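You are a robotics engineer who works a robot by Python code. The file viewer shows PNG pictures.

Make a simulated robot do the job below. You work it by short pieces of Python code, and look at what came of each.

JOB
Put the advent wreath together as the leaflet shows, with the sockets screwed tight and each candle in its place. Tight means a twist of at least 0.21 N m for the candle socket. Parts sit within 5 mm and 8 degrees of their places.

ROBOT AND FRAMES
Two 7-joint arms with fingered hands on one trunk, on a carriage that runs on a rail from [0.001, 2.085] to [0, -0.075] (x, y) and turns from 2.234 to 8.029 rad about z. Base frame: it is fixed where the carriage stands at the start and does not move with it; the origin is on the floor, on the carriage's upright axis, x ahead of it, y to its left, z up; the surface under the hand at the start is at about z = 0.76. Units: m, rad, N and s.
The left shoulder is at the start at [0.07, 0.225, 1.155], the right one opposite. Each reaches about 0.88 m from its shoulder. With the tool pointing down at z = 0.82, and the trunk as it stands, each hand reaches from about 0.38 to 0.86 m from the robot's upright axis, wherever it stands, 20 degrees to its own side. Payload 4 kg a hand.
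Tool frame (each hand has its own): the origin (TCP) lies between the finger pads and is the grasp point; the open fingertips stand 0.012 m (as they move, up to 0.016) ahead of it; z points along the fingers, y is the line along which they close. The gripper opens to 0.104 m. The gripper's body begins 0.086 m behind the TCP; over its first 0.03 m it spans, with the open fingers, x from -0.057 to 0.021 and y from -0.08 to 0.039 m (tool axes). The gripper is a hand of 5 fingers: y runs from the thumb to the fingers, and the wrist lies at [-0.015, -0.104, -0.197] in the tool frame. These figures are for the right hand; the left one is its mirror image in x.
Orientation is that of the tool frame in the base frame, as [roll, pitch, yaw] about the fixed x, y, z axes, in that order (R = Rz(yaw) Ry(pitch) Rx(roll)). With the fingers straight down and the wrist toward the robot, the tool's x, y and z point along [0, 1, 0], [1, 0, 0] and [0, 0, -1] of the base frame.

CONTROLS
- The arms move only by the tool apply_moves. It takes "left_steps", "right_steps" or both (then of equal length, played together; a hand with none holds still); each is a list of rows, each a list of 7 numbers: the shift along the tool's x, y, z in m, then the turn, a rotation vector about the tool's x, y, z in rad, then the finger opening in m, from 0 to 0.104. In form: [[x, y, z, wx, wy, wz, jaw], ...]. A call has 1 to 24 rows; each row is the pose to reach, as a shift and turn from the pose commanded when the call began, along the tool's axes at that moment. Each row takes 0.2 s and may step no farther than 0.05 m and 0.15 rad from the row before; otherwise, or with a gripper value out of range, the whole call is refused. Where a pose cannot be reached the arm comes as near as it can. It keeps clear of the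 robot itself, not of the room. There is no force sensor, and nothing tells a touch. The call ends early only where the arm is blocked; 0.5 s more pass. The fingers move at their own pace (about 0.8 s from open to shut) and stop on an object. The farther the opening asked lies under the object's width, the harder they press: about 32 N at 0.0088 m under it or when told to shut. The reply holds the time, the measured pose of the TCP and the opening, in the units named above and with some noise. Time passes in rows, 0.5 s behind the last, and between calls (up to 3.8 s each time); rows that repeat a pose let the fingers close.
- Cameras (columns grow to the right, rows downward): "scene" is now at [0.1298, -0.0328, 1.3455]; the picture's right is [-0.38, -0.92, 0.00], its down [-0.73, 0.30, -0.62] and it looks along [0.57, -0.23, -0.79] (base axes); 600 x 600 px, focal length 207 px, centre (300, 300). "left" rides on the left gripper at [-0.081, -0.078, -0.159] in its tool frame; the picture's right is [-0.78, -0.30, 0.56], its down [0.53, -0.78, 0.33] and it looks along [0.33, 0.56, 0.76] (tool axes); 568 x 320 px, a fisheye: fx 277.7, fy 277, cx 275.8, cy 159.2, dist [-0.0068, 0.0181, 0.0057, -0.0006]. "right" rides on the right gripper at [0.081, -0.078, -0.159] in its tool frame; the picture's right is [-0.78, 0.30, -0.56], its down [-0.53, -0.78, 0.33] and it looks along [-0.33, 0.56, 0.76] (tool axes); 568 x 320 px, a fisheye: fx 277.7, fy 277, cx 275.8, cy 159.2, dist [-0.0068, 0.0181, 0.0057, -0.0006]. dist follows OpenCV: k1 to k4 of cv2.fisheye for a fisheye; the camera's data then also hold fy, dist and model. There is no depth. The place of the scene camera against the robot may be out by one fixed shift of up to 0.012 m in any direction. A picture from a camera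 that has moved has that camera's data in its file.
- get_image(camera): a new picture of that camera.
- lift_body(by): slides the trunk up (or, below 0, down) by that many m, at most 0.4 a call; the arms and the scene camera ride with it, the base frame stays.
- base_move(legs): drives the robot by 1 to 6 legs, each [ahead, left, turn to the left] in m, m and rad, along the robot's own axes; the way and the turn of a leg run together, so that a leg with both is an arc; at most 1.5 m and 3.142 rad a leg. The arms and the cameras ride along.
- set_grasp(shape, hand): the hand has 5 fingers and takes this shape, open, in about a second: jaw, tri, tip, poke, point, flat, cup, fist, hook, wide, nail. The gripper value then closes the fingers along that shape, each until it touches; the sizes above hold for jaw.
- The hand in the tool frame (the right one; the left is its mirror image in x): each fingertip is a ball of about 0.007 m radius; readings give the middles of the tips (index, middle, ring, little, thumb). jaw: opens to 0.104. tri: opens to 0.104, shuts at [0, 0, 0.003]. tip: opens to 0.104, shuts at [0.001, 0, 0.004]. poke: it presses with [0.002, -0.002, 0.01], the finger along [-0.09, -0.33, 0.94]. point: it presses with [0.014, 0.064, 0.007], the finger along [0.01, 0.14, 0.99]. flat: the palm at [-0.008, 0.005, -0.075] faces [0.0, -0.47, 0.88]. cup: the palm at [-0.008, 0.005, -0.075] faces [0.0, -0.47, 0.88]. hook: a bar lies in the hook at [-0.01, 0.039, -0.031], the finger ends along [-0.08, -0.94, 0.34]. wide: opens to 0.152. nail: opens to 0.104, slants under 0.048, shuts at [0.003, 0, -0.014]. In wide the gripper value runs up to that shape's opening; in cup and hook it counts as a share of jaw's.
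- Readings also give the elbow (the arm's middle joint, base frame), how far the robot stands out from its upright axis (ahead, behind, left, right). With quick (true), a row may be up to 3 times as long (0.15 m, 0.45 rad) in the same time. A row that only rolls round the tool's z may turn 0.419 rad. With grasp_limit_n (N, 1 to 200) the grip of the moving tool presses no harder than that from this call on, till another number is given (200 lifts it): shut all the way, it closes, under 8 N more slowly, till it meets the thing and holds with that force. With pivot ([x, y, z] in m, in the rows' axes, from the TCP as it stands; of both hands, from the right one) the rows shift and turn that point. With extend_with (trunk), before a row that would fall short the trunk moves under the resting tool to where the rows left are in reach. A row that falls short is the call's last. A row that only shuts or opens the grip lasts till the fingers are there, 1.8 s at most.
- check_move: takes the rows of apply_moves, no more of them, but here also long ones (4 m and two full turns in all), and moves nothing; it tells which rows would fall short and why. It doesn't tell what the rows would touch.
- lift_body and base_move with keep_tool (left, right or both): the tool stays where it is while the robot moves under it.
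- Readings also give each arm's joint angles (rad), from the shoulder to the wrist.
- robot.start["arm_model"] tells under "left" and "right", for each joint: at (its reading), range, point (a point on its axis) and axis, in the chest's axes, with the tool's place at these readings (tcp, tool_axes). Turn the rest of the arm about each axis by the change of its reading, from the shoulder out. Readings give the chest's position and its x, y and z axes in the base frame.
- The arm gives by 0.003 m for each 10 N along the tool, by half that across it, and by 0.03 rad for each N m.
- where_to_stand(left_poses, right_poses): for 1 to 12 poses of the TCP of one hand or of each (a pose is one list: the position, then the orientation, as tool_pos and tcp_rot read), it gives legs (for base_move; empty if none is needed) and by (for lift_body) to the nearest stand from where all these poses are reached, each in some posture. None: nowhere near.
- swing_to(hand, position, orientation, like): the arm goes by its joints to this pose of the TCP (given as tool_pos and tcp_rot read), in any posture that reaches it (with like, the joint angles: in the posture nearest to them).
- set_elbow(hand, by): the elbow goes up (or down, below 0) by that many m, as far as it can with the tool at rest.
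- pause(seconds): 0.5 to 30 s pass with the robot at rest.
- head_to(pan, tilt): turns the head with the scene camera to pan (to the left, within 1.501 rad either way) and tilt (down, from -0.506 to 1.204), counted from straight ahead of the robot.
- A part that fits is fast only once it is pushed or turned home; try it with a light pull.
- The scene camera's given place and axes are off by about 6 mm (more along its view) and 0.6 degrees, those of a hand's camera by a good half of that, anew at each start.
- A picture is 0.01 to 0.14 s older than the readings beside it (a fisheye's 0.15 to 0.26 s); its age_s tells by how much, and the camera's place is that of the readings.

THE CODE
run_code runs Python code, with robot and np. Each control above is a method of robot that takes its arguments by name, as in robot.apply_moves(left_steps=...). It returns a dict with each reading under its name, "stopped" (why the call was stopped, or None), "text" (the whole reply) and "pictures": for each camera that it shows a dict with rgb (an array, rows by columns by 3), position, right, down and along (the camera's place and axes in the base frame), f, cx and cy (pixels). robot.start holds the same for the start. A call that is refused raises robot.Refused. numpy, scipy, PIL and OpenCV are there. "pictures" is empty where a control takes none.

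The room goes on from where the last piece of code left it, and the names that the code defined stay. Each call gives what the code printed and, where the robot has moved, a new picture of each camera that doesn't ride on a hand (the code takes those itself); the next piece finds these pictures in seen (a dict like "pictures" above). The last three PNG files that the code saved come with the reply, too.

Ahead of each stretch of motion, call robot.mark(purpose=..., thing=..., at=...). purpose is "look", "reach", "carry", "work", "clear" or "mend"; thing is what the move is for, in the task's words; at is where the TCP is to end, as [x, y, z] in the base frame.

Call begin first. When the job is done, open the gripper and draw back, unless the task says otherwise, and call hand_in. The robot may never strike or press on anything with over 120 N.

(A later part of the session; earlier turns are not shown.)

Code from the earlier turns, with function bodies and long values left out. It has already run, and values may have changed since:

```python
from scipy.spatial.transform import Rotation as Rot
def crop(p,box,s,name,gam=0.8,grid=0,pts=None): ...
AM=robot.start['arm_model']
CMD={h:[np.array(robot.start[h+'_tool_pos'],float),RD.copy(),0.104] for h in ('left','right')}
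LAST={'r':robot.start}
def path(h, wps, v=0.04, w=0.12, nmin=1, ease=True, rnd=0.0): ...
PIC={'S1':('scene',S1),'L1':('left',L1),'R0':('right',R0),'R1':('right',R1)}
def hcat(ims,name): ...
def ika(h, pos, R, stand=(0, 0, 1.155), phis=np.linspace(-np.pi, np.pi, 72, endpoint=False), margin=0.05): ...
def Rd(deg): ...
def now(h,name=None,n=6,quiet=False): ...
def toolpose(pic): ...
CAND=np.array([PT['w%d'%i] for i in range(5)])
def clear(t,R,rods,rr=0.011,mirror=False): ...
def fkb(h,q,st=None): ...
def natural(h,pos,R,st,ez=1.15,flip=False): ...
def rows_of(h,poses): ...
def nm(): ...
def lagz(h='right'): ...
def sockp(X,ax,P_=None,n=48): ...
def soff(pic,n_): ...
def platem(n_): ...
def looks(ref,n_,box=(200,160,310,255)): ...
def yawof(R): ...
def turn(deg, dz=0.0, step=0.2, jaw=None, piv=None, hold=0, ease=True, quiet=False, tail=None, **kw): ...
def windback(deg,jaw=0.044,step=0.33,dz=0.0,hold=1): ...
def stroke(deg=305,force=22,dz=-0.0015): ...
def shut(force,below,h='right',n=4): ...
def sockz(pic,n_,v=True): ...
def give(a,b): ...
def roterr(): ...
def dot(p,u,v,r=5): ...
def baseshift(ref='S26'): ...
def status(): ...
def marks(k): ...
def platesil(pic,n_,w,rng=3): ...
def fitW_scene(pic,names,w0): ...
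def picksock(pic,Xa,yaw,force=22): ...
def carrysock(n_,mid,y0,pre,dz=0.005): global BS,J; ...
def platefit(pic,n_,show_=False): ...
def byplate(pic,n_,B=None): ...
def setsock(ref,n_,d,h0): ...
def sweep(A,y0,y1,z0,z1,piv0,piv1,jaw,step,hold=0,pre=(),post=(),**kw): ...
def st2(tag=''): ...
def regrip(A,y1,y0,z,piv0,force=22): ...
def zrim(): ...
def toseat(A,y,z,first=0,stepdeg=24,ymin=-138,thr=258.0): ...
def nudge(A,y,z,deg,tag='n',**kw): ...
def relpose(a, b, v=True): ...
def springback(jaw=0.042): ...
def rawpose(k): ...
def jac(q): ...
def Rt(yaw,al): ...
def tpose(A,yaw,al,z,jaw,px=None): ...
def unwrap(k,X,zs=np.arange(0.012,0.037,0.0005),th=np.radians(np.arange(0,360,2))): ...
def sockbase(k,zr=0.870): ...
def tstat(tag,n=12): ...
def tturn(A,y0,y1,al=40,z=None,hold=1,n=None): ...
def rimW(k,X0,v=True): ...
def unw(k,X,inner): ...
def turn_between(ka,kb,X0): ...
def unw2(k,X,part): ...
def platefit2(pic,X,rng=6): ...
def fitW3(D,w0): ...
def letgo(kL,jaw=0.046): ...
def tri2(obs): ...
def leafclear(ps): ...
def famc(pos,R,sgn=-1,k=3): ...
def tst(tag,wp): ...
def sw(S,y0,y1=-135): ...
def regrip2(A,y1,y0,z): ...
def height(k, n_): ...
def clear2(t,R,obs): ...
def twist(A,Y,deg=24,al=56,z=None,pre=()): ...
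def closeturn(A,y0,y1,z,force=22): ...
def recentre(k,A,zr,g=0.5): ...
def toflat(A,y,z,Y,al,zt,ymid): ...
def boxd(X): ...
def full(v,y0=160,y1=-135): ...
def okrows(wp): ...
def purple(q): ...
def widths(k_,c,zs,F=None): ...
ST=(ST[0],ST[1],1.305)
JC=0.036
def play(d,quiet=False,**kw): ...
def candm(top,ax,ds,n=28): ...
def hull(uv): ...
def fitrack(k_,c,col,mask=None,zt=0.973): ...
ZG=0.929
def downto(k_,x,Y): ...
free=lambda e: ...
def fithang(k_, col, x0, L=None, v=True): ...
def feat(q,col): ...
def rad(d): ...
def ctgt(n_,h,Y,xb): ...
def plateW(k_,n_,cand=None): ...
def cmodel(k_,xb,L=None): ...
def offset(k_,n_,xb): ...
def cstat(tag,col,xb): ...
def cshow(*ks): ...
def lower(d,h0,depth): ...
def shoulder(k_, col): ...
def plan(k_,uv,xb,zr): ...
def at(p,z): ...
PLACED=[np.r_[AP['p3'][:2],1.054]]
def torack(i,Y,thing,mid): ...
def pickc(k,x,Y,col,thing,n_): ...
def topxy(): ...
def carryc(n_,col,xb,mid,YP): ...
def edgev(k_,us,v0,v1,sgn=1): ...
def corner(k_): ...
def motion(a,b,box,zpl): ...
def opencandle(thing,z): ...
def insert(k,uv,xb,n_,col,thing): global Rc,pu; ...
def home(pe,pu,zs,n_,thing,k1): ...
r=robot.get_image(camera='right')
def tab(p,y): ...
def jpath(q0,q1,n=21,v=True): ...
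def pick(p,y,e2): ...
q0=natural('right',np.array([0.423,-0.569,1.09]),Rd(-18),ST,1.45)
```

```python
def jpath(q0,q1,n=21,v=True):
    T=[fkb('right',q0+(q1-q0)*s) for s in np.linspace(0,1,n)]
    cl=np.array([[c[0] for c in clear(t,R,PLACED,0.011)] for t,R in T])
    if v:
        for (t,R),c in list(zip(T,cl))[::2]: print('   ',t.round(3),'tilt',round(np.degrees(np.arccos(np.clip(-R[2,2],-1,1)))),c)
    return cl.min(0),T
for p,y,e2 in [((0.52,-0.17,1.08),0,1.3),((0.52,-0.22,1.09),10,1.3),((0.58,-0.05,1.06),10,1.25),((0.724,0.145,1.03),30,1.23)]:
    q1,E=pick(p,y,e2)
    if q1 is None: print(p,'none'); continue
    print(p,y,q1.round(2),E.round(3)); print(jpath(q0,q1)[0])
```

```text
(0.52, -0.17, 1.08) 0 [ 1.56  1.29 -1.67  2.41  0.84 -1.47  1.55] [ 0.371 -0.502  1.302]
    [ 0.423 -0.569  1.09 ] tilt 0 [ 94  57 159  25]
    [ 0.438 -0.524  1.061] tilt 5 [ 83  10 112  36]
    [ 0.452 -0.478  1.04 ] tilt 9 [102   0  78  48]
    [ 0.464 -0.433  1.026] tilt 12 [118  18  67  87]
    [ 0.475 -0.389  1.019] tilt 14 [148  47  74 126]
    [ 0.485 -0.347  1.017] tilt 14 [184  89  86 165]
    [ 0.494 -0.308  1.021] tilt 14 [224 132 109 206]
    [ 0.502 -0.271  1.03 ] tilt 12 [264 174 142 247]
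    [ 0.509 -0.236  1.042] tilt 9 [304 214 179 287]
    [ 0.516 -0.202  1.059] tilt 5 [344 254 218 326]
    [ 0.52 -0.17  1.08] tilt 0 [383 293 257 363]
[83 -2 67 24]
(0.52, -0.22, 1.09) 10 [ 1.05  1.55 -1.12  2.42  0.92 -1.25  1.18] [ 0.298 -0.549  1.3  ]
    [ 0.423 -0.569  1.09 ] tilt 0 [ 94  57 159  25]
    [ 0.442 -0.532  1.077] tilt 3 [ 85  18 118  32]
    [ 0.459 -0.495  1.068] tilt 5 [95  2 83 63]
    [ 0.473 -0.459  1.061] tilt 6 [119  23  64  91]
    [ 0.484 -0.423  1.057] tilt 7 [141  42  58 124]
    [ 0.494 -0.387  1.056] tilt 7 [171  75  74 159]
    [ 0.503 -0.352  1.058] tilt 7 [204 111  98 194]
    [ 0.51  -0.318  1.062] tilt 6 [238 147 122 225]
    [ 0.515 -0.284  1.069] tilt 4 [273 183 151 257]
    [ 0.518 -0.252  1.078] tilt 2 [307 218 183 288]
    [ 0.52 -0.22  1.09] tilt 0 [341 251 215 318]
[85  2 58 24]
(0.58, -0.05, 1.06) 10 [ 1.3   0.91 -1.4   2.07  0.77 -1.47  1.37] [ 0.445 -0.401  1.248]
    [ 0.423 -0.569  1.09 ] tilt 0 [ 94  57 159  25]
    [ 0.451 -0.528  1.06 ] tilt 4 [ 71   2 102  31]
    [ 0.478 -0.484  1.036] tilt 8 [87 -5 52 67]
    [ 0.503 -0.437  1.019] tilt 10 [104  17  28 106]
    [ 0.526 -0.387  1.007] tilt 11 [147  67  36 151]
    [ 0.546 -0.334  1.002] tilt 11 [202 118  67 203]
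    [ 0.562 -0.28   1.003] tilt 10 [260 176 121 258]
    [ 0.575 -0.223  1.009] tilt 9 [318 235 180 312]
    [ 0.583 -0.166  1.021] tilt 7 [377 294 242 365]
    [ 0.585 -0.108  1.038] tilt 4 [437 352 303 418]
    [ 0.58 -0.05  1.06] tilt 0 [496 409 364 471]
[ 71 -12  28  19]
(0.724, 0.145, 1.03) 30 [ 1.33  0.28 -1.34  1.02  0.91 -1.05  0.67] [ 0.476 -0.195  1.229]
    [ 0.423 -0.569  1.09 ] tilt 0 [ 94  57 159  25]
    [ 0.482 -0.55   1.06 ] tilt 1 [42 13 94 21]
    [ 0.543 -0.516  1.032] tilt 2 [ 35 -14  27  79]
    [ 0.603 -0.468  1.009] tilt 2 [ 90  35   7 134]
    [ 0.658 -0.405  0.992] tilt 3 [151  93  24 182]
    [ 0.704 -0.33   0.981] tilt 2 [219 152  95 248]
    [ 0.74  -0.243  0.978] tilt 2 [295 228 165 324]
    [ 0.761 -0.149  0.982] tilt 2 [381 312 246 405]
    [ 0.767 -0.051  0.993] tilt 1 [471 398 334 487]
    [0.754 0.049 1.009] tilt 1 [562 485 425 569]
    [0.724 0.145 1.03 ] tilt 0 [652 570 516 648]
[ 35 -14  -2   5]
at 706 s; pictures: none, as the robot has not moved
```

```python
lo,hi=np.array(AM['right']['range']).T
def simik(q,ps,ns=0.0,qr=None):
    out=[]
    for p,R,_ in ps:
        for it in range(12):
            t,Rq=fkb('right',q); e=np.r_[p-t,Rot.from_matrix(R@Rq.T).as_rotvec()*0.3]
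            J=np.zeros((6,7))
            for j in range(7):
                d=np.zeros(7); d[j]=1e-5; t2,R2=fkb('right',q+d); J[:,j]=np.r_[t2-t,Rot.from_matrix(R2@Rq.T).as_rotvec()*0.3]/1e-5
            Ji=J.T@np.linalg.inv(J@J.T+1e-4*np.eye(6)); dq=Ji@e
            if ns and it==0: dq+=(np.eye(7)-np.linalg.pinv(J)@J)@(qr-q)*ns
            q=np.clip(q+dq*min(1,0.2/np.abs(dq).max()),lo,hi)
        out.append(np.r_[q,np.linalg.norm(e)*1000])
    return np.array(out)
qn=np.array(LAST['r']['right_joint angles']); p,Rc,_=CMD['right']
wp=[(np.r_[p[:2],1.075],Rd(-20),JC),(np.array([0.426,-0.555,1.09]),Rd(-22),JC),(np.array([0.432,-0.48,1.09]),Rd(-15),JC),(np.array([0.47,-0.405,1.085]),Rd(-8),JC),(np.array([0.535,-0.32,1.075]),Rd(-3),JC)]
ps=path('right',wp,v=0.04,w=0.14,rnd=0.5)
print(len(ps),np.array([[c[0] for c in clear(t,R,PLACED,0.004)] for t,R,_ in ps]).T, okrows([x[:2] for x in ps]))
np.set_printoptions(suppress=True,linewidth=160)
for ns,qr in [(0,None),(0.05,(lo+hi)/2)]:
    S=simik(qn,ps,ns,qr); print(S.round(2))
q1,E=pick((0.724,0.145,1.02),30,1.22); print(q1.round(2),E)
print(jpath(S[-1,:7],q1)[0])
print([c[0] for t,R,_ in ps[:4] for c in clear(t,R,PLACED[-1:],0.0075)],[t.round(4) for t,R,_ in ps[:5]])
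```

```text
11 [[ 81  85 101 113 134 154 177 194 215 234 243]
 [ 58  59  57  38  39  50  77  97 122 145 156]
 [155 158 159 140 125 111 101  99 108 122 126]
 [ 18  18  30  44  74 106 136 168 203 230 241]] []
[[ 0.89  2.32 -1.7   2.11  0.79 -0.31  1.2   0.  ]
 [ 0.77  2.38 -1.59  2.13  0.9  -0.27  1.18  0.  ]
 [ 0.67  2.45 -1.48  2.18  1.01 -0.28  1.19  0.  ]
 [ 0.7   2.46 -1.42  2.27  0.98 -0.36  1.22  0.  ]
 [ 0.74  2.43 -1.38  2.35  0.94 -0.44  1.25  0.  ]
 [ 0.75  2.36 -1.31  2.4   0.91 -0.53  1.29  0.  ]
 [ 0.74  2.27 -1.22  2.42  0.9  -0.62  1.31  0.  ]
 [ 0.71  2.14 -1.12  2.41  0.9  -0.73  1.33  0.  ]
 [ 0.68  2.01 -1.02  2.38  0.9  -0.85  1.34  0.  ]
 [ 0.66  1.89 -0.94  2.35  0.91 -0.94  1.32  0.  ]
 [ 0.65  1.84 -0.91  2.33  0.91 -0.98  1.3   0.  ]]
[[ 0.9   2.32 -1.7   2.11  0.79 -0.31  1.2   0.  ]
 [ 0.78  2.38 -1.6   2.13  0.9  -0.28  1.18  0.  ]
 [ 0.68  2.45 -1.48  2.18  1.02 -0.29  1.18  0.  ]
 [ 0.72  2.46 -1.43  2.27  1.   -0.37  1.2   0.  ]
 [ 0.76  2.43 -1.39  2.35  0.95 -0.45  1.23  0.  ]
 [ 0.77  2.36 -1.32  2.4   0.92 -0.55  1.26  0.  ]
 [ 0.77  2.26 -1.24  2.42  0.91 -0.64  1.29  0.  ]
 [ 0.75  2.13 -1.15  2.41  0.9  -0.75  1.31  0.  ]
 [ 0.72  2.   -1.05  2.38  0.91 -0.86  1.32  0.  ]
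 [ 0.7   1.89 -0.97  2.35  0.91 -0.95  1.3   0.  ]
 [ 0.69  1.83 -0.93  2.33  0.91 -0.99  1.29  0.  ]]
[ 1.29  0.27 -1.31  1.02  0.87 -1.05  0.66] [ 0.4738 -0.1937  1.2193]
    [ 0.535 -0.32   1.075] tilt 0 [236 149 119 234]
    [ 0.575 -0.3    1.058] tilt 3 [248 169 116 250]
    [ 0.612 -0.273  1.041] tilt 6 [269 191 136 272]
    [ 0.645 -0.238  1.024] tilt 7 [300 218 163 294]
    [ 0.674 -0.195  1.01 ] tilt 9 [329 247 201 329]
    [ 0.697 -0.146  0.999] tilt 9 [367 287 238 372]
    [ 0.715 -0.091  0.993] tilt 9 [415 337 281 422]
    [ 0.727 -0.033  0.991] tilt 8 [470 392 333 476]
    [0.733 0.027 0.996] tilt 6 [528 450 391 533]
    [0.731 0.087 1.005] tilt 3 [589 509 452 589]
    [0.724 0.145 1.02 ] tilt 0 [650 567 513 645]
[236 149 114 234]
[14, 14, 27, 41] [array([ 0.4226, -0.5695,  1.021 ]), array([ 0.4226, -0.5695,  1.05  ]), array([ 0.4247, -0.5588,  1.0827]), array([ 0.4285, -0.5239,  1.09  ]), array([ 0.4328, -0.4857,  1.0898])]
at 706 s; pictures: scene
```

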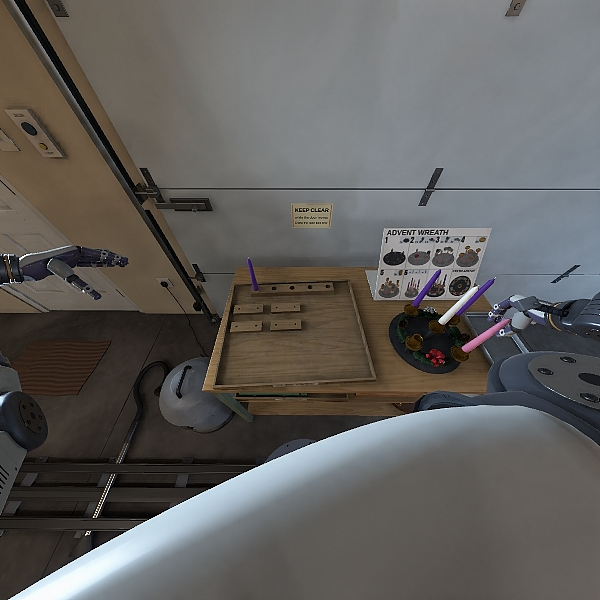

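```python
k0=nm(); now('right',k0,n=4,quiet=True); A=crop(PIC[k0][1],(160,140,330,280),4,None,gam=0.6,grid=10)
T0=np.array([0.731,0.151,1.014]); Y=30
robot.mark(purpose='clear',thing='pink candle',at=[0.426,-0.555,1.09])
wp=[(np.r_[p[:2],1.078],Rd(-20),JC),(np.array([0.426,-0.555,1.092]),Rd(-22),JC),(np.array([0.432,-0.48,1.092]),Rd(-15),JC),(np.array([0.47,-0.405,1.085]),Rd(-8),JC),(np.array([0.535,-0.32,1.075]),Rd(-3),JC)]
ps=path('right',wp,v=0.036,w=0.14,rnd=0.5); o=okrows([x[:2] for x in ps]); print(o,[t.round(3).tolist() for t,R,_ in ps[:5]])
hcat([A],'a.png')
```

```text
[] [[0.423, -0.569, 1.02], [0.423, -0.569, 1.046], [0.424, -0.565, 1.079], [0.427, -0.537, 1.092], [0.43, -0.502, 1.092]]
at 706 s; pictures: scene, a.png
```

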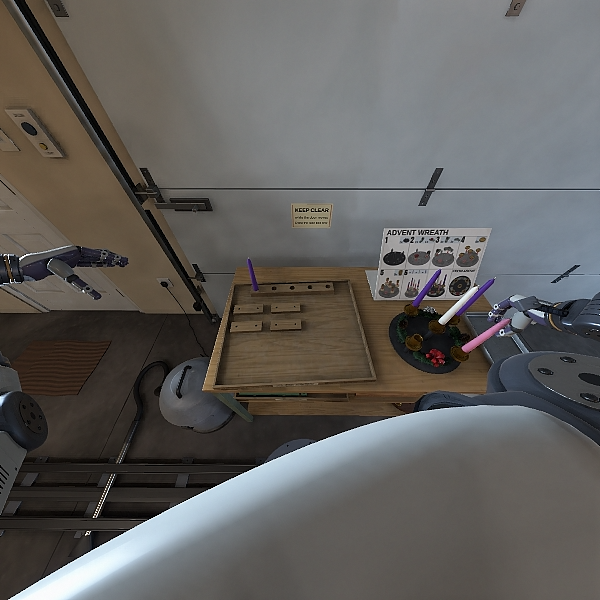

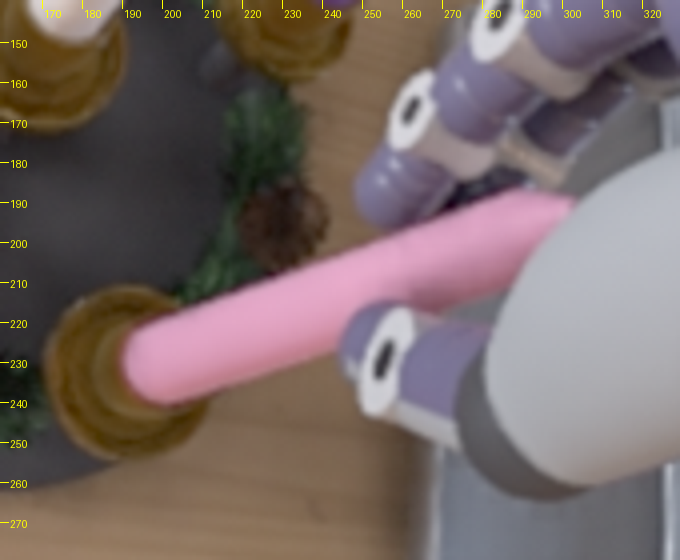

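```python
print(JC,CMD['right'][2],LAST['r']['right_finger_gap'])
print(rows_of('right',ps[:2]))
r=robot.check_move(right_steps=[[0,0,0,0,0,0,JC]]); print(r['text'][:600])
```

```text
0.036 0.036 0.0125
[[-1.7153889107776457e-17, -5.27942421055335e-17, -0.012284863474868013, 0.0, 0.0, 0.006082590518991216, 0.036], [-1.7153889107776457e-17, -5.27942421055335e-17, -0.038609570921013914, 0.0, 0.0, 0.019116713059686527, 0.036]]
every row is in reach
right fingertips at the last pose, as now bent (base frame): [[0.448, -0.568, 1.003], [0.443, -0.585, 1.003], [0.409, -0.591, 1.07], [0.406, -0.603, 1.075], [0.398, -0.561, 1.004]]
at 706 s; pictures: scene
```

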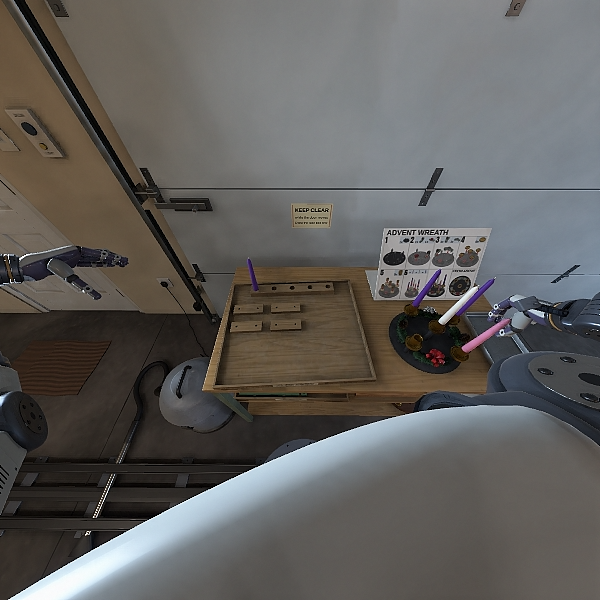

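```python
r=play({'right':[(p+[0,0,0.001],Rc,JC),(p+[0,0,0.004],Rc,JC)]+ps}); print(r['right_finger_gap'],r['right_joint angles'],r['right_elbow'],r['stopped'])
k=None
if not r['stopped']:
    qn=np.array(r['right_joint angles']); q1,E=pick(T0,Y,1.21); print(q1.round(2)); cl,T=jpath(qn,q1)
    c0=min(clear(t,R,[CAND[0]],0.011)[0][0] for t,R in T); zmin=min(t[2] for t,R in T); print(cl,c0,zmin)
    if cl.min()>40 and c0>10 and zmin>0.96:
        robot.mark(purpose='reach',thing='purple candle',at=[float(CAND[0][0]),float(CAND[0][1]),ZG])
        r=robot.swing_to(hand='right',position=[float(v) for v in T0],orientation=[float(v) for v in Rot.from_matrix(Rd(Y)).as_euler('xyz')],like=[float(v) for v in q1]); LAST['r']=r
        CMD['right']=[T0.copy(),Rd(Y),JC]; print(r['stopped'],r['right_tool_pos'],r['right_tcp_rot'],r['right_joint angles'],r['right_finger_gap'])
        k=nm(); now('right',k,n=8)
        x,e=fitrack(k,CAND[0],'purple'); crop(PIC[k][1],(150,170,290,270),6,'a.png',gam=0.65,grid=10,pts=e); print(x-CAND[0][:2])
kl=nm(); now('left',kl,n=16); crop(PIC[kl][1],(284,0,568,240),4,'c.png',gam=0.7,grid=20)
```

```text
right t 709.5 pos [ 0.5354 -0.3195  1.0752] err mm [0.4 0.5 0.2] rot err [-0.004  0.005 -0.   ] gap 0.0365 q [0.641, 1.838, -0.895, 2.334, 0.911, -0.988, 1.3] stopped None
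0.0365 [0.641, 1.838, -0.895, 2.334, 0.911, -0.988, 1.3] [0.2365, -0.5653, 1.3717] None
[ 1.26  0.23 -1.24  0.94  0.83 -1.04  0.6 ]
    [ 0.535 -0.32   1.075] tilt 0 [236 149 119 234]
    [ 0.577 -0.302  1.058] tilt 3 [247 169 114 250]
    [ 0.617 -0.276  1.041] tilt 5 [267 190 134 271]
    [ 0.653 -0.242  1.024] tilt 7 [297 215 160 293]
    [ 0.683 -0.2    1.009] tilt 8 [325 244 199 328]
    [ 0.709 -0.15   0.997] tilt 9 [364 285 233 372]
    [ 0.727 -0.094  0.989] tilt 9 [413 336 278 423]
    [ 0.739 -0.034  0.987] tilt 8 [469 393 332 479]
    [0.744 0.028 0.991] tilt 6 [530 453 392 536]
    [0.741 0.091 1.   ] tilt 3 [593 513 454 595]
    [0.731 0.151 1.014] tilt 0 [655 573 517 652]
[236 149 113 234] 21 0.9872450469044228
None [0.7307, 0.1502, 1.0139] [-3.14, 0.002, 2.09] [1.234, 0.218, -1.166, 0.948, 0.773, -1.075, 0.583] 0.0365
right R311 tool [0.7304 0.1506 1.0139] err mm [-0.6 -0.4 -0.1] rot [-0.0027 -0.0001 -0.003 ]
R311 candle [0.7385 0.1542] n 80 med 0.48 mean 0.52
[ 0.0025 -0.001 ]
left R312 tool [0.5022 0.4383 1.109 ] err mm [ 1.3 -0.3 -1. ] rot [-0.0004 -0.0021  0.0007]
at 713 s; pictures: scene, a.png, c.png
```

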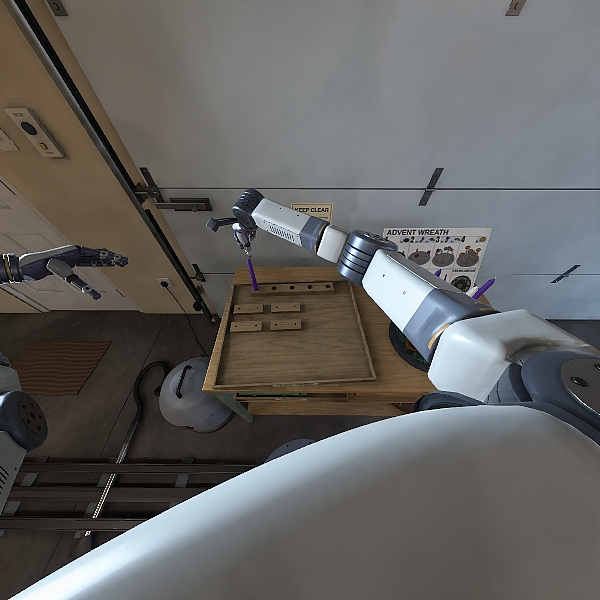

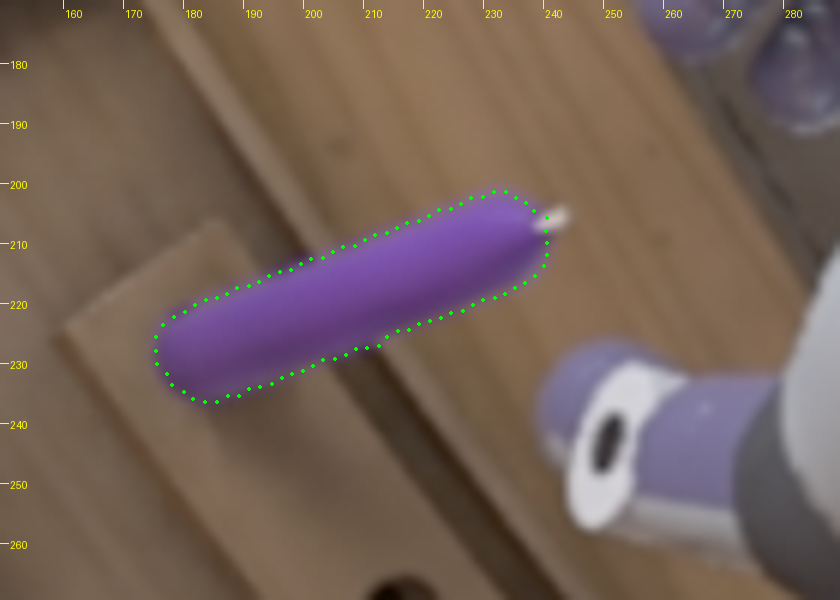

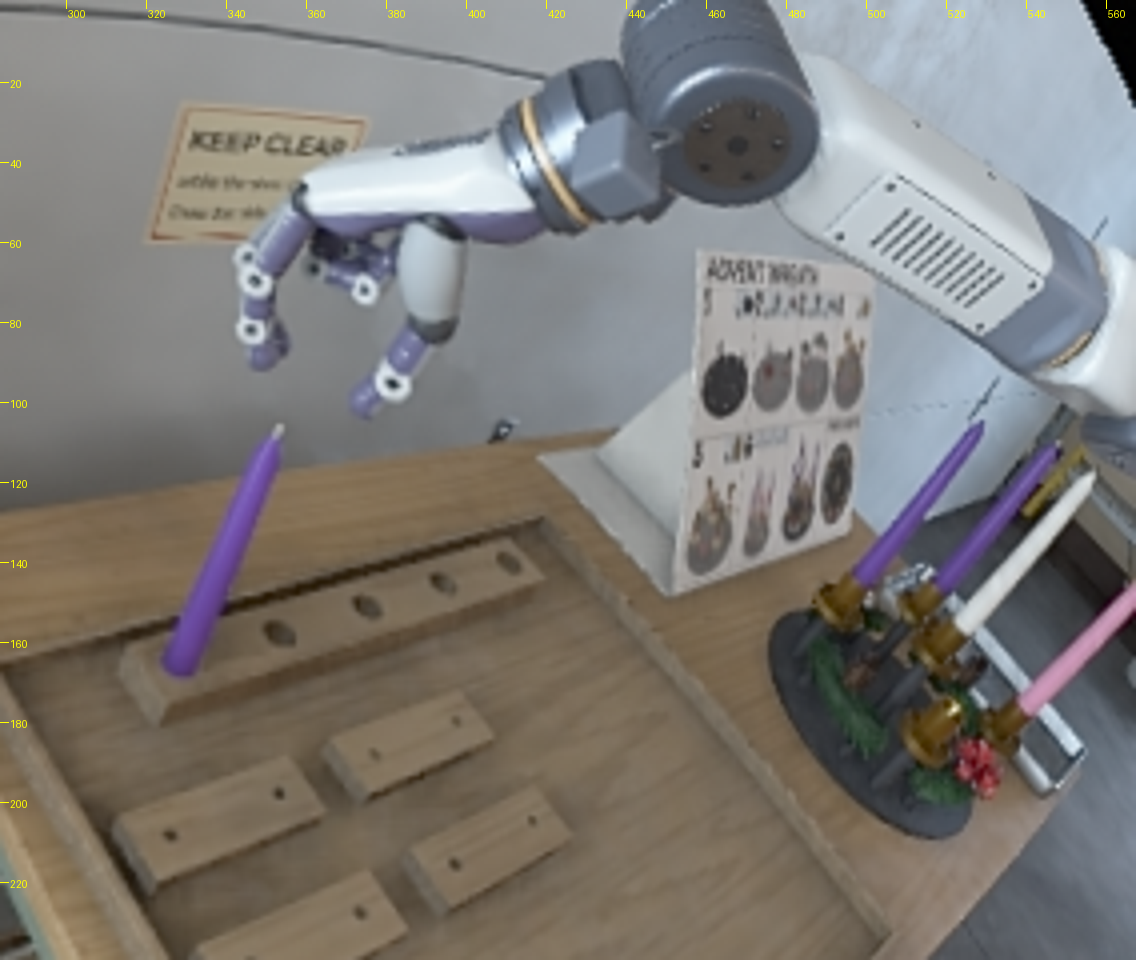

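```python
col='purple'; YP=-2; MID=[([0.675,0.04,1.02],22),([0.57,-0.19,1.05],10),([0.50,-0.345,1.068],3)]
sv=[CMD['right'][0].copy(),CMD['right'][1].copy(),CMD['right'][2]]
qn=np.array(LAST['r']['right_joint angles'])
tg=ctgt('p1',0.008,YP,np.array([0,-0.002,0,-0.004]))
pp=path('right',[(np.r_[x,0.929],Rd(Y),0),(np.r_[x,0.975],Rd(Y),0)]+[(np.array(a),Rd(y),0.0) for a,y in MID]+[(tg[0]+[0,0.006,0.03],tg[1],0),tg,(tg[0]-[0,0,0.035],tg[1],0),(tg[0]+[0,0,0.05],tg[1],0)],v=0.036,w=0.14,rnd=0.3)
S=simik(qn,pp); print(S.round(2)[::2]); print(np.min([[c[0] for c in clear(t,R,PLACED,0.011)] for t,R,_ in pp],0))
if S[:,7].max()<1 and S[:,3].max()<2.47:
    o=pickc(k,x,Y,col,'purple candle','p1')
    if o:
        k1,k2,k3,la,lb,xb,e=o; LEFT=[]; LC=toolpose(k2)[0][2]-0.7690; print(LC)
        xb,e=fithang(k3,col,np.r_[topxy(),xb[2:4]],L=LC)
        if np.abs(xb[2:4]).max()<0.015:
            o=carryc('p1',col,xb,MID,YP)
            if o: k,xb,d=o
        else: crop(PIC[k3][1],(170,150,320,280),5,'a.png',gam=0.65,grid=10,pts=e)
```

```text
[[ 1.22  0.21 -1.17  0.92  0.77 -1.04  0.57  0.  ]
 [ 1.16  0.14 -1.19  0.75  0.76 -0.9   0.53  0.  ]
 [ 1.18  0.23 -1.18  0.93  0.75 -1.01  0.59  0.  ]
 [ 1.14  0.45 -1.17  1.32  0.7  -1.18  0.79  0.  ]
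 [ 1.09  0.64 -1.14  1.61  0.69 -1.3   0.91  0.  ]
 [ 1.03  0.83 -1.1   1.84  0.71 -1.35  1.    0.  ]
 [ 0.97  1.03 -1.06  2.03  0.74 -1.35  1.07  0.  ]
 [ 0.9   1.26 -1.02  2.19  0.78 -1.3   1.13  0.  ]
 [ 0.83  1.53 -1.01  2.3   0.83 -1.15  1.18  0.  ]
 [ 0.79  1.81 -1.07  2.37  0.87 -0.94  1.2   0.  ]
 [ 0.79  2.07 -1.2   2.39  0.89 -0.7   1.18  0.  ]
 [ 0.8   2.24 -1.36  2.36  0.88 -0.5   1.14  0.  ]
 [ 0.91  2.14 -1.57  2.31  0.64 -0.52  1.26  0.  ]
 [ 0.75  2.29 -1.31  2.35  0.95 -0.46  1.1   0.  ]]
[133  31  73  93]
right t 715.0 pos [0.7378 0.1543 0.9288] err mm [-1.2  0.1 -0.2] rot err [-0.003  0.    -0.004] gap 0.0365 q [1.159, 0.131, -1.211, 0.719, 0.768, -0.871, 0.531] stopped None
right R313 tool [0.738 0.154 0.929] err mm [-1.1 -0.2  0. ] rot [-0.0027  0.0011 -0.0028]
R313 candle [0.7349 0.1555] n 59 med 0.29 mean 0.24
in tool [ 2.8 -1.9 -0. ]
grip 0.0072 [[0.0091, 0.0085, 0.0037], [-0.0093, 0.0107, 0.0037]] [-0.0003, -0.015, 0.003]
right R316 tool [0.7375 0.1547 0.9744] err mm [-0.6 -1.   0.5] rot [-0.0025  0.0005 -0.0044]
R316 hang [ 2.6 -3.7  0.9 -3.5] L 0.1609425360665322 n 57 med 0.23
0.16031919166484443
R316 hang [-0.4 -0.4  1.  -3.8] L 0.16031919166484443 n 54 med 0.25
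[] 22 hand [145  42  79 101] candle [178, 77, 120, 123] sockets [361, 501, 502, 72]
right t 723.2 pos [ 0.4618 -0.4329  1.0383] err mm [-0.  -0.2 -0. ] rot err [ 0.004  0.002 -0.003] gap 0.0062 q [0.897, 2.19, -1.496, 2.332, 0.78, -0.517, 1.155] stopped None
right R318 tool [ 0.4617 -0.432   1.0379] err mm [-0.1  0.7 -0.4] rot [ 0.0041  0.0026 -0.0017]
[0.1211, -0.5624, 1.4182]
R318 hang [ 0.3 -0.5  2.  -3.6] L 0.16031919166484443 n 53 med 0.31
  p0 plate - model [-1.7 -1.4] n 59 med 0.41 grow 0.39
  p1 plate - model [-1.4  0. ] n 59 med 0.44 grow 0.71
R318 foot - rim centre (mm) [1.2 2.6 7.6]
at 723 s; pictures: scene, a.png, b.png
```

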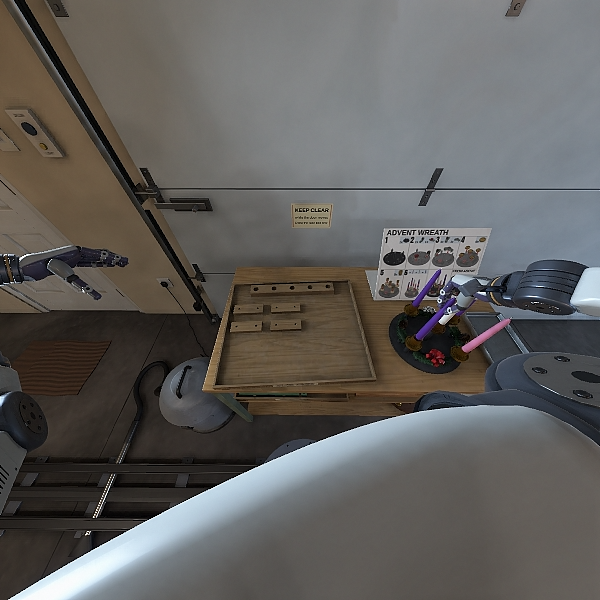

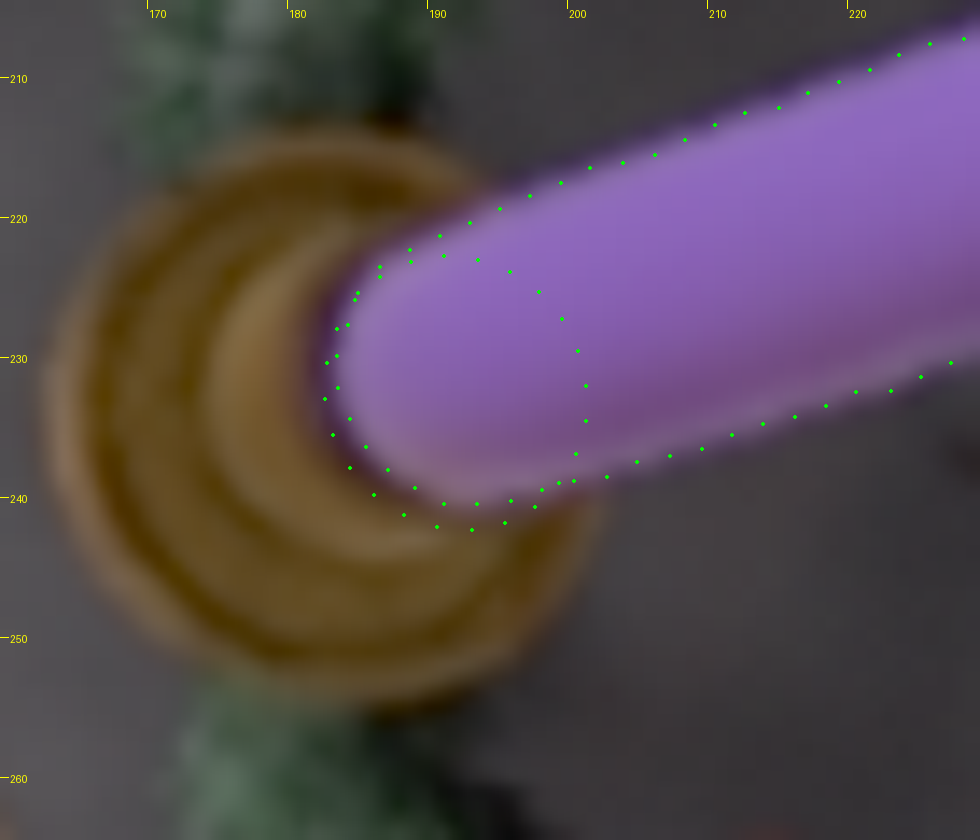

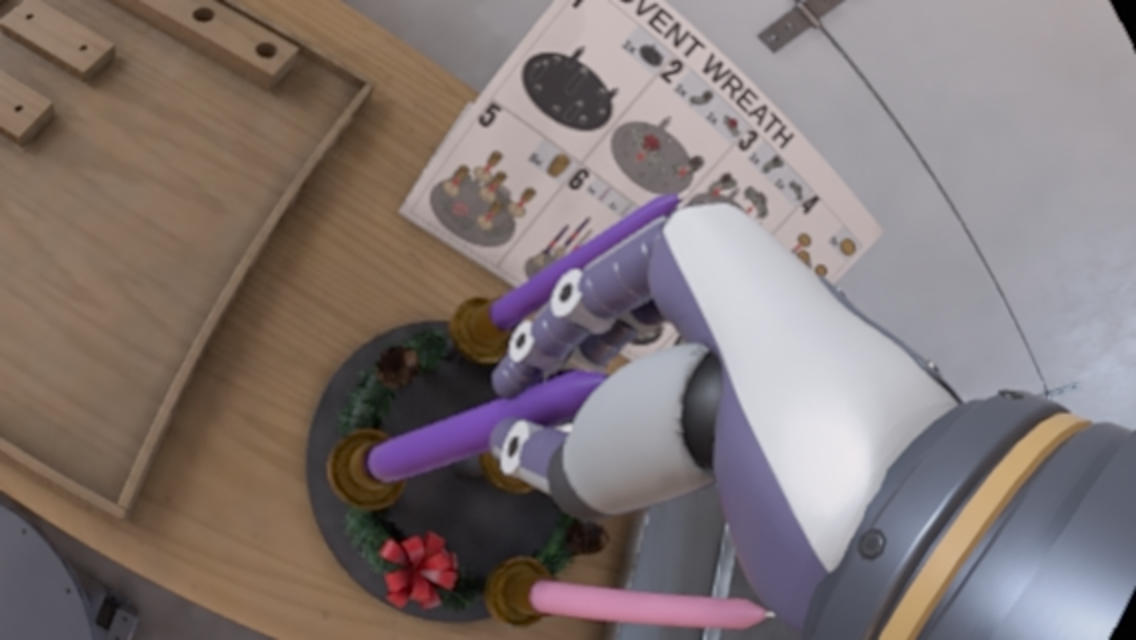

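```python
pe,pu=plan(k,(190.5,231.9),xb,0.871); Rc=CMD['right'][1]; z0=CMD['right'][0][2]
play({'right':[at(pe,z0-0.001),at(pe,z0-0.003),at(pe,z0-0.007),at(pe,z0-0.011),at(pe,z0-0.0125),at(pe,z0-0.0125)]},quiet=True); k1,x1=cstat('in',col,xb)
if lagz()>0.0016 or np.abs(x1[2:4]-xb[2:4]).max()>0.003:
    print('CHECK'); hcat([crop(PIC[x][1],(150,195,240,270),9,None,gam=0.55,grid=10) for x in (k,k1)],'a.png')
else:
    k2=home(pe,pu,1.0095,'p1','purple candle',k1); print(lagz(),LAST['r']['right_joint angles'])
```

```text
rim [ 0.4577 -0.4291  0.871 ] enter shift [-0.1  0.1 -0. ] upright shift [-3.6  2.6 -0. ]
in R319 t 724.5 z 1.03 lag [-0.1  1.7  4.1] foot z 0.8696 hang [ 0.3 -0.8  2.  -5.4] gap 0.0072 tips [[9.0, 7.0, 4.0], [-9.0, 10.0, 3.0], [1.0, -12.0, 2.0]] None
CHECK
at 725 s; pictures: scene, a.png
```

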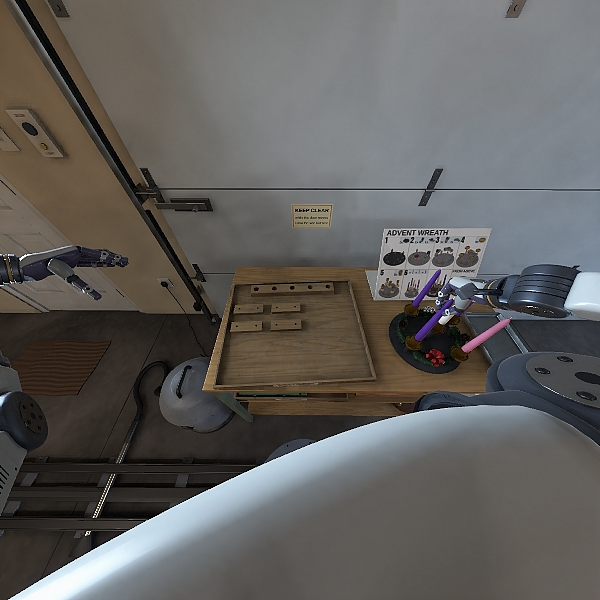

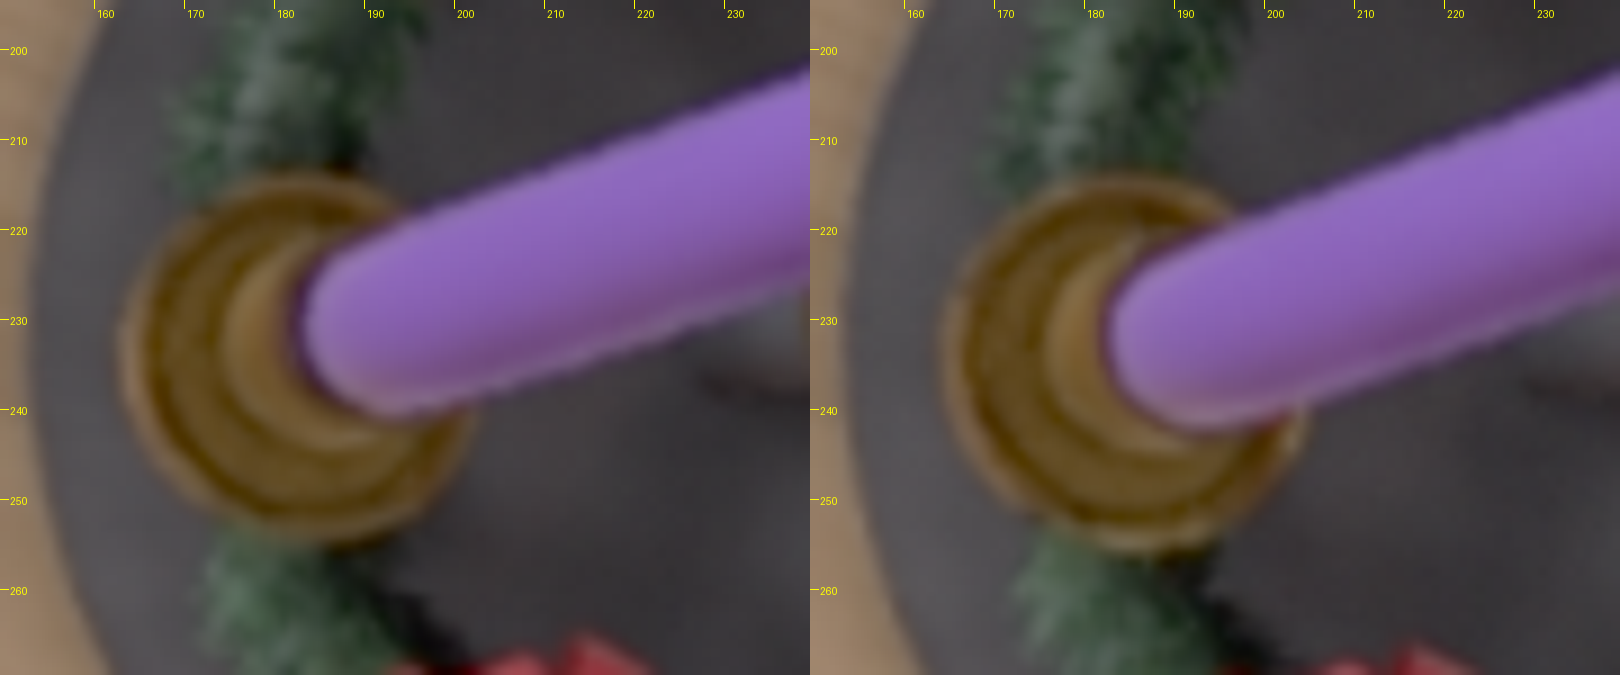

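```python
def own(k_,n_,col,xb,L):
    x,e=fithang(k_,col,xb,L=L,v=False); t,R=toolpose(k_); B=t+R@np.r_[x[2:4],L]; o=plateW(k_,n_,cmodel(k_,x))
    d=(B-o[0])*1000; print(k_,'foot',B.round(4),'plate',np.round(o[0],4),'foot-plate base',d[:2].round(2),'tool',(R.T@np.r_[d[:2],0])[:2].round(2),'hang',(x*1000).round(1),'med',round(o[2],2)); return e,o[4]
xp=np.array([0.0002,-0.0022,0.0031,-0.0051])
for kk in ('R306','R307','R308'): own(kk,'p2','pink',xp,0.1609)
for kk in ('R318','R319'): own(kk,'p1','purple',xb,LC)
hcat([crop(PIC[x][1],(160,208,210,260),16,None,gam=0.5,grid=5) for x in ('R307','R319')],'a.png')
```

```text
R306 foot [ 0.4181 -0.5723  0.878 ] plate [ 0.4226 -0.5693  0.8275] foot-plate base [-4.51 -2.98] tool [-4.22 -3.37] hang [ 0.3 -2.3  3.1 -5. ] med 0.35
R307 foot [ 0.4198 -0.5692  0.8657] plate [ 0.4217 -0.5684  0.8275] foot-plate base [-1.91 -0.73] tool [-1.28 -1.59] hang [ 0.4 -2.2  2.9 -5. ] med 0.39
R308 foot [ 0.4178 -0.5643  0.8461] plate [ 0.4225 -0.5699  0.8275] foot-plate base [-4.76  5.53] tool [ 3.8  -6.23] hang [ 0.5 -2.1  2.7 -7.2] med 0.19
R318 foot [ 0.4577 -0.4291  0.8776] plate [ 0.4567 -0.4315  0.8275] foot-plate base [1.   2.37] tool [2.41 0.91] hang [ 0.5 -0.7  2.  -3.7] med 0.44
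R319 foot [ 0.457  -0.4285  0.8696] plate [ 0.4567 -0.4309  0.8275] foot-plate base [0.35 2.41] tool [2.42 0.27] hang [ 0.3 -0.8  2.  -5.4] med 0.4
at 725 s; pictures: a.png
```

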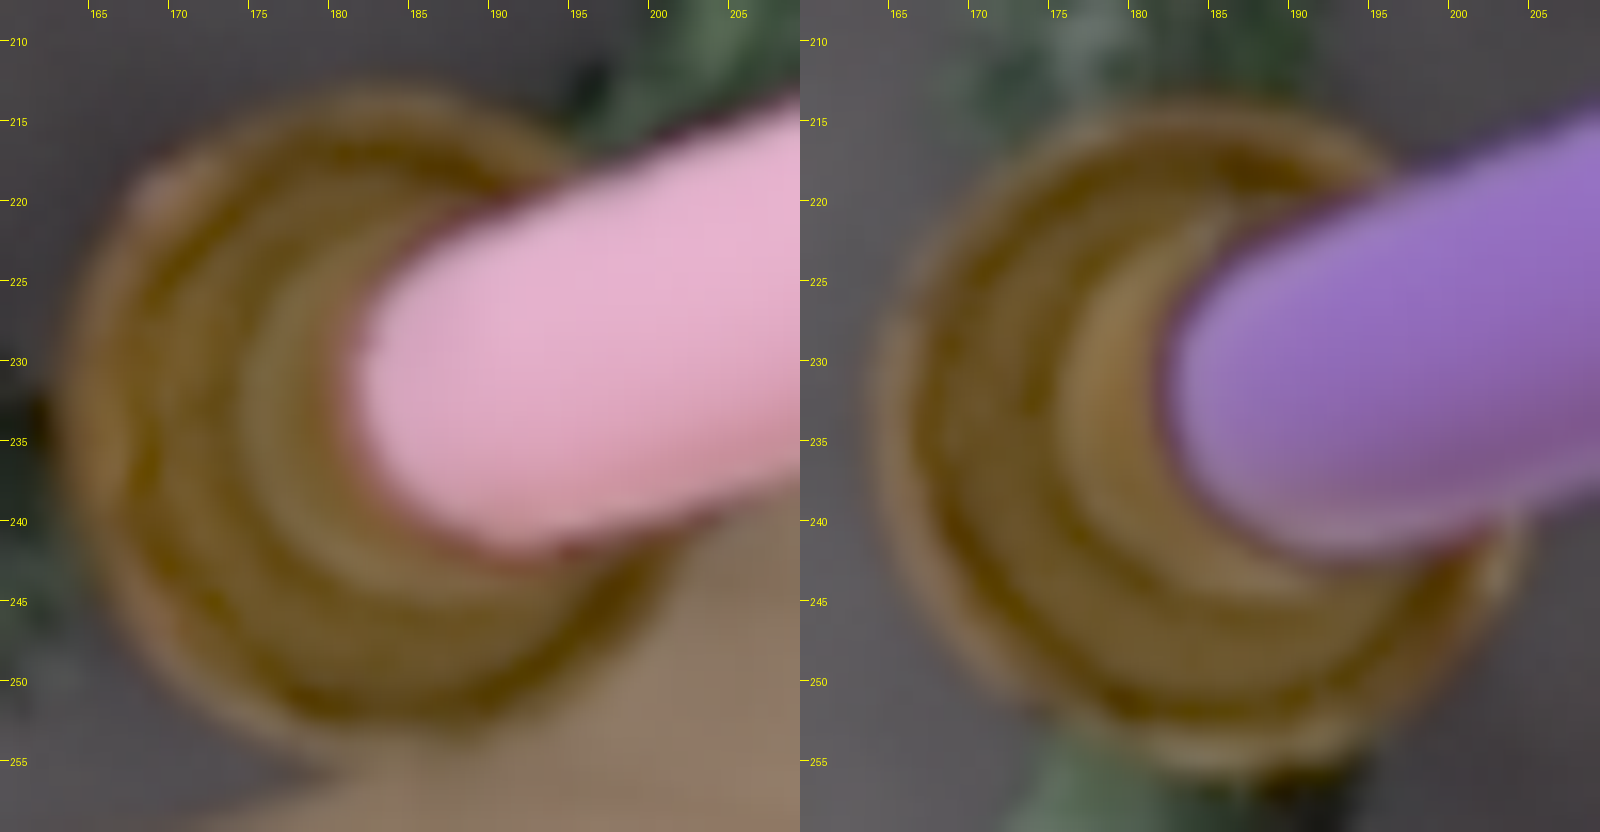

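```python
from PIL import Image, ImageDraw
import cv2
kk2=nm(); now('right',kk2,n=32,quiet=True); print(kk2)
def enh(k_,box,s=16,lo_=15,hi_=110,pts=None):
    a=np.asarray(PIC[k_][1]['rgb'],float); g=a@[0.3,0.59,0.11]; x0,y0,x1,y1=box
    M=np.array([[1/s,0,x0-0.5+0.5/s],[0,1/s,y0-0.5+0.5/s]]); b=cv2.warpAffine(g.astype(np.float32),M,((x1-x0)*s,(y1-y0)*s),flags=cv2.INTER_CUBIC|cv2.WARP_INVERSE_MAP)
    im=Image.fromarray((np.clip((b-lo_)/(hi_-lo_),0,1)*255).astype(np.uint8)).convert('RGB'); d=ImageDraw.Draw(im)
    for x in range((x0//5+1)*5,x1,5): d.line([((x-x0+0.5)*s,0),((x-x0+0.5)*s,8)],fill='yellow'); d.text(((x-x0+0.5)*s+2,8),str(x),fill='yellow')
    for y in range((y0//5+1)*5,y1,5): d.line([(0,(y-y0+0.5)*s),(8,(y-y0+0.5)*s)],fill='yellow'); d.text((9,(y-y0+0.5)*s),str(y),fill='yellow')
    if pts is not None:
        for u,v in pts: d.ellipse([(u-x0+0.5)*s-1.5,(v-y0+0.5)*s-1.5,(u-x0+0.5)*s+1.5,(v-y0+0.5)*s+1.5],fill='lime')
    return im
def grid(ims,nc,fn):
    w,h=ims[0].size; G=Image.new('RGB',(w*nc,h*((len(ims)+nc-1)//nc)))
    for i,im in enumerate(ims): G.paste(im,((i%nc)*w,(i//nc)*h))
    G.save(fn)
grid([enh(x,(156,208,206,258),14,5,75) for x in ('R306','R318','R307',kk2)],2,'a.png')
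for n,(h,q) in PIC.items():
    if h=='right' and n[0]=='R' and n[1:].isdigit() and int(n[1:])>255 and 'cmd' in q:
        c=q['cmd'][0]
        if c[1]<-0.4: t,R=toolpose(n); print(n,c.round(4),'lag',((t-c)*1000).round(1))
```

```text
R320
R256 [ 0.5622 -0.6086  1.01  ] lag [-1.1 -0.4  0.2]
R257 [ 0.5622 -0.6086  1.007 ] lag [0.1 0.6 1.4]
R258 [ 0.5622 -0.6086  1.003 ] lag [0.4 0.2 4.1]
R259 [ 0.5622 -0.6086  0.999 ] lag [0.1 1.5 7.9]
R260 [ 0.5622 -0.6086  1.0085] lag [-0.7  0.   0.4]
R261 [ 0.5622 -0.6086  1.0145] lag [-0.6  0.3  0.3]
R262 [ 0.5603 -0.6127  1.0062] lag [-0.8  0.8  0.9]
R263 [ 0.5603 -0.6127  1.008 ] lag [-0.7  0.8 -0.6]
R272 [ 0.5139 -0.5174  1.058 ] lag [-2.1  1.2  0.2]
R273 [ 0.5124 -0.5198  1.044 ] lag [-0.4  1.1  0. ]
R274 [ 0.5098 -0.5191  1.032 ] lag [-0.5 -0.1  0.1]
R275 [ 0.5098 -0.5191  1.027 ] lag [0.4 0.8 2.4]
R276 [ 0.5098 -0.5191  1.022 ] lag [0.3 0.  6.9]
R277 [ 0.5098 -0.5191  1.017 ] lag [ 0.6  0.2 11.8]
R278 [ 0.5098 -0.5191  1.0295] lag [0.1 0.  0.6]
R279 [ 0.5098 -0.5191  1.0355] lag [ 0.   0.2 -0.3]
R281 [ 0.5098 -0.5191  1.0355] lag [ 0.   0.1 -0.4]
R282 [ 0.5098 -0.5191  1.0265] lag [0.9 0.8 2.7]
R283 [ 0.5098 -0.5191  1.029 ] lag [ 0.   0.5 -0.4]
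R292 [ 0.5997 -0.474   1.038 ] lag [-0.4  0.1  0.1]
R293 [ 0.5978 -0.4794  1.024 ] lag [-0.   0.8  7.9]
R294 [ 0.5978 -0.4794  1.0345] lag [-0.9  1.   0.5]
R295 [ 0.6005 -0.4773  1.0285] lag [0.2 0.8 0.3]
R296 [ 0.5962 -0.4697  1.005 ] lag [ 1.2 -0.5  3.6]
R297 [ 0.5962 -0.4697  1.0095] lag [-0.7 -0.3 -0.2]
R306 [ 0.4216 -0.5755  1.0389] lag [ 0.  -0.4 -0. ]
R307 [ 0.4242 -0.5722  1.0264] lag [-0.9 -0.5  0.2]
R308 [ 0.4226 -0.5695  1.005 ] lag [0.3 0.4 2. ]
R309 [ 0.4226 -0.5695  1.0075] lag [-0.   1.  -0.7]
R310 [ 0.4226 -0.5695  1.0075] lag [-0.   1.  -0.7]
R318 [ 0.4618 -0.4327  1.0383] lag [-0.1  0.7 -0.4]
R319 [ 0.4617 -0.4326  1.0258] lag [-0.1  1.7  4.1]
R320 [ 0.4617 -0.4326  1.0258] lag [-0.1  1.7  4.1]
at 725 s; pictures: a.png
```

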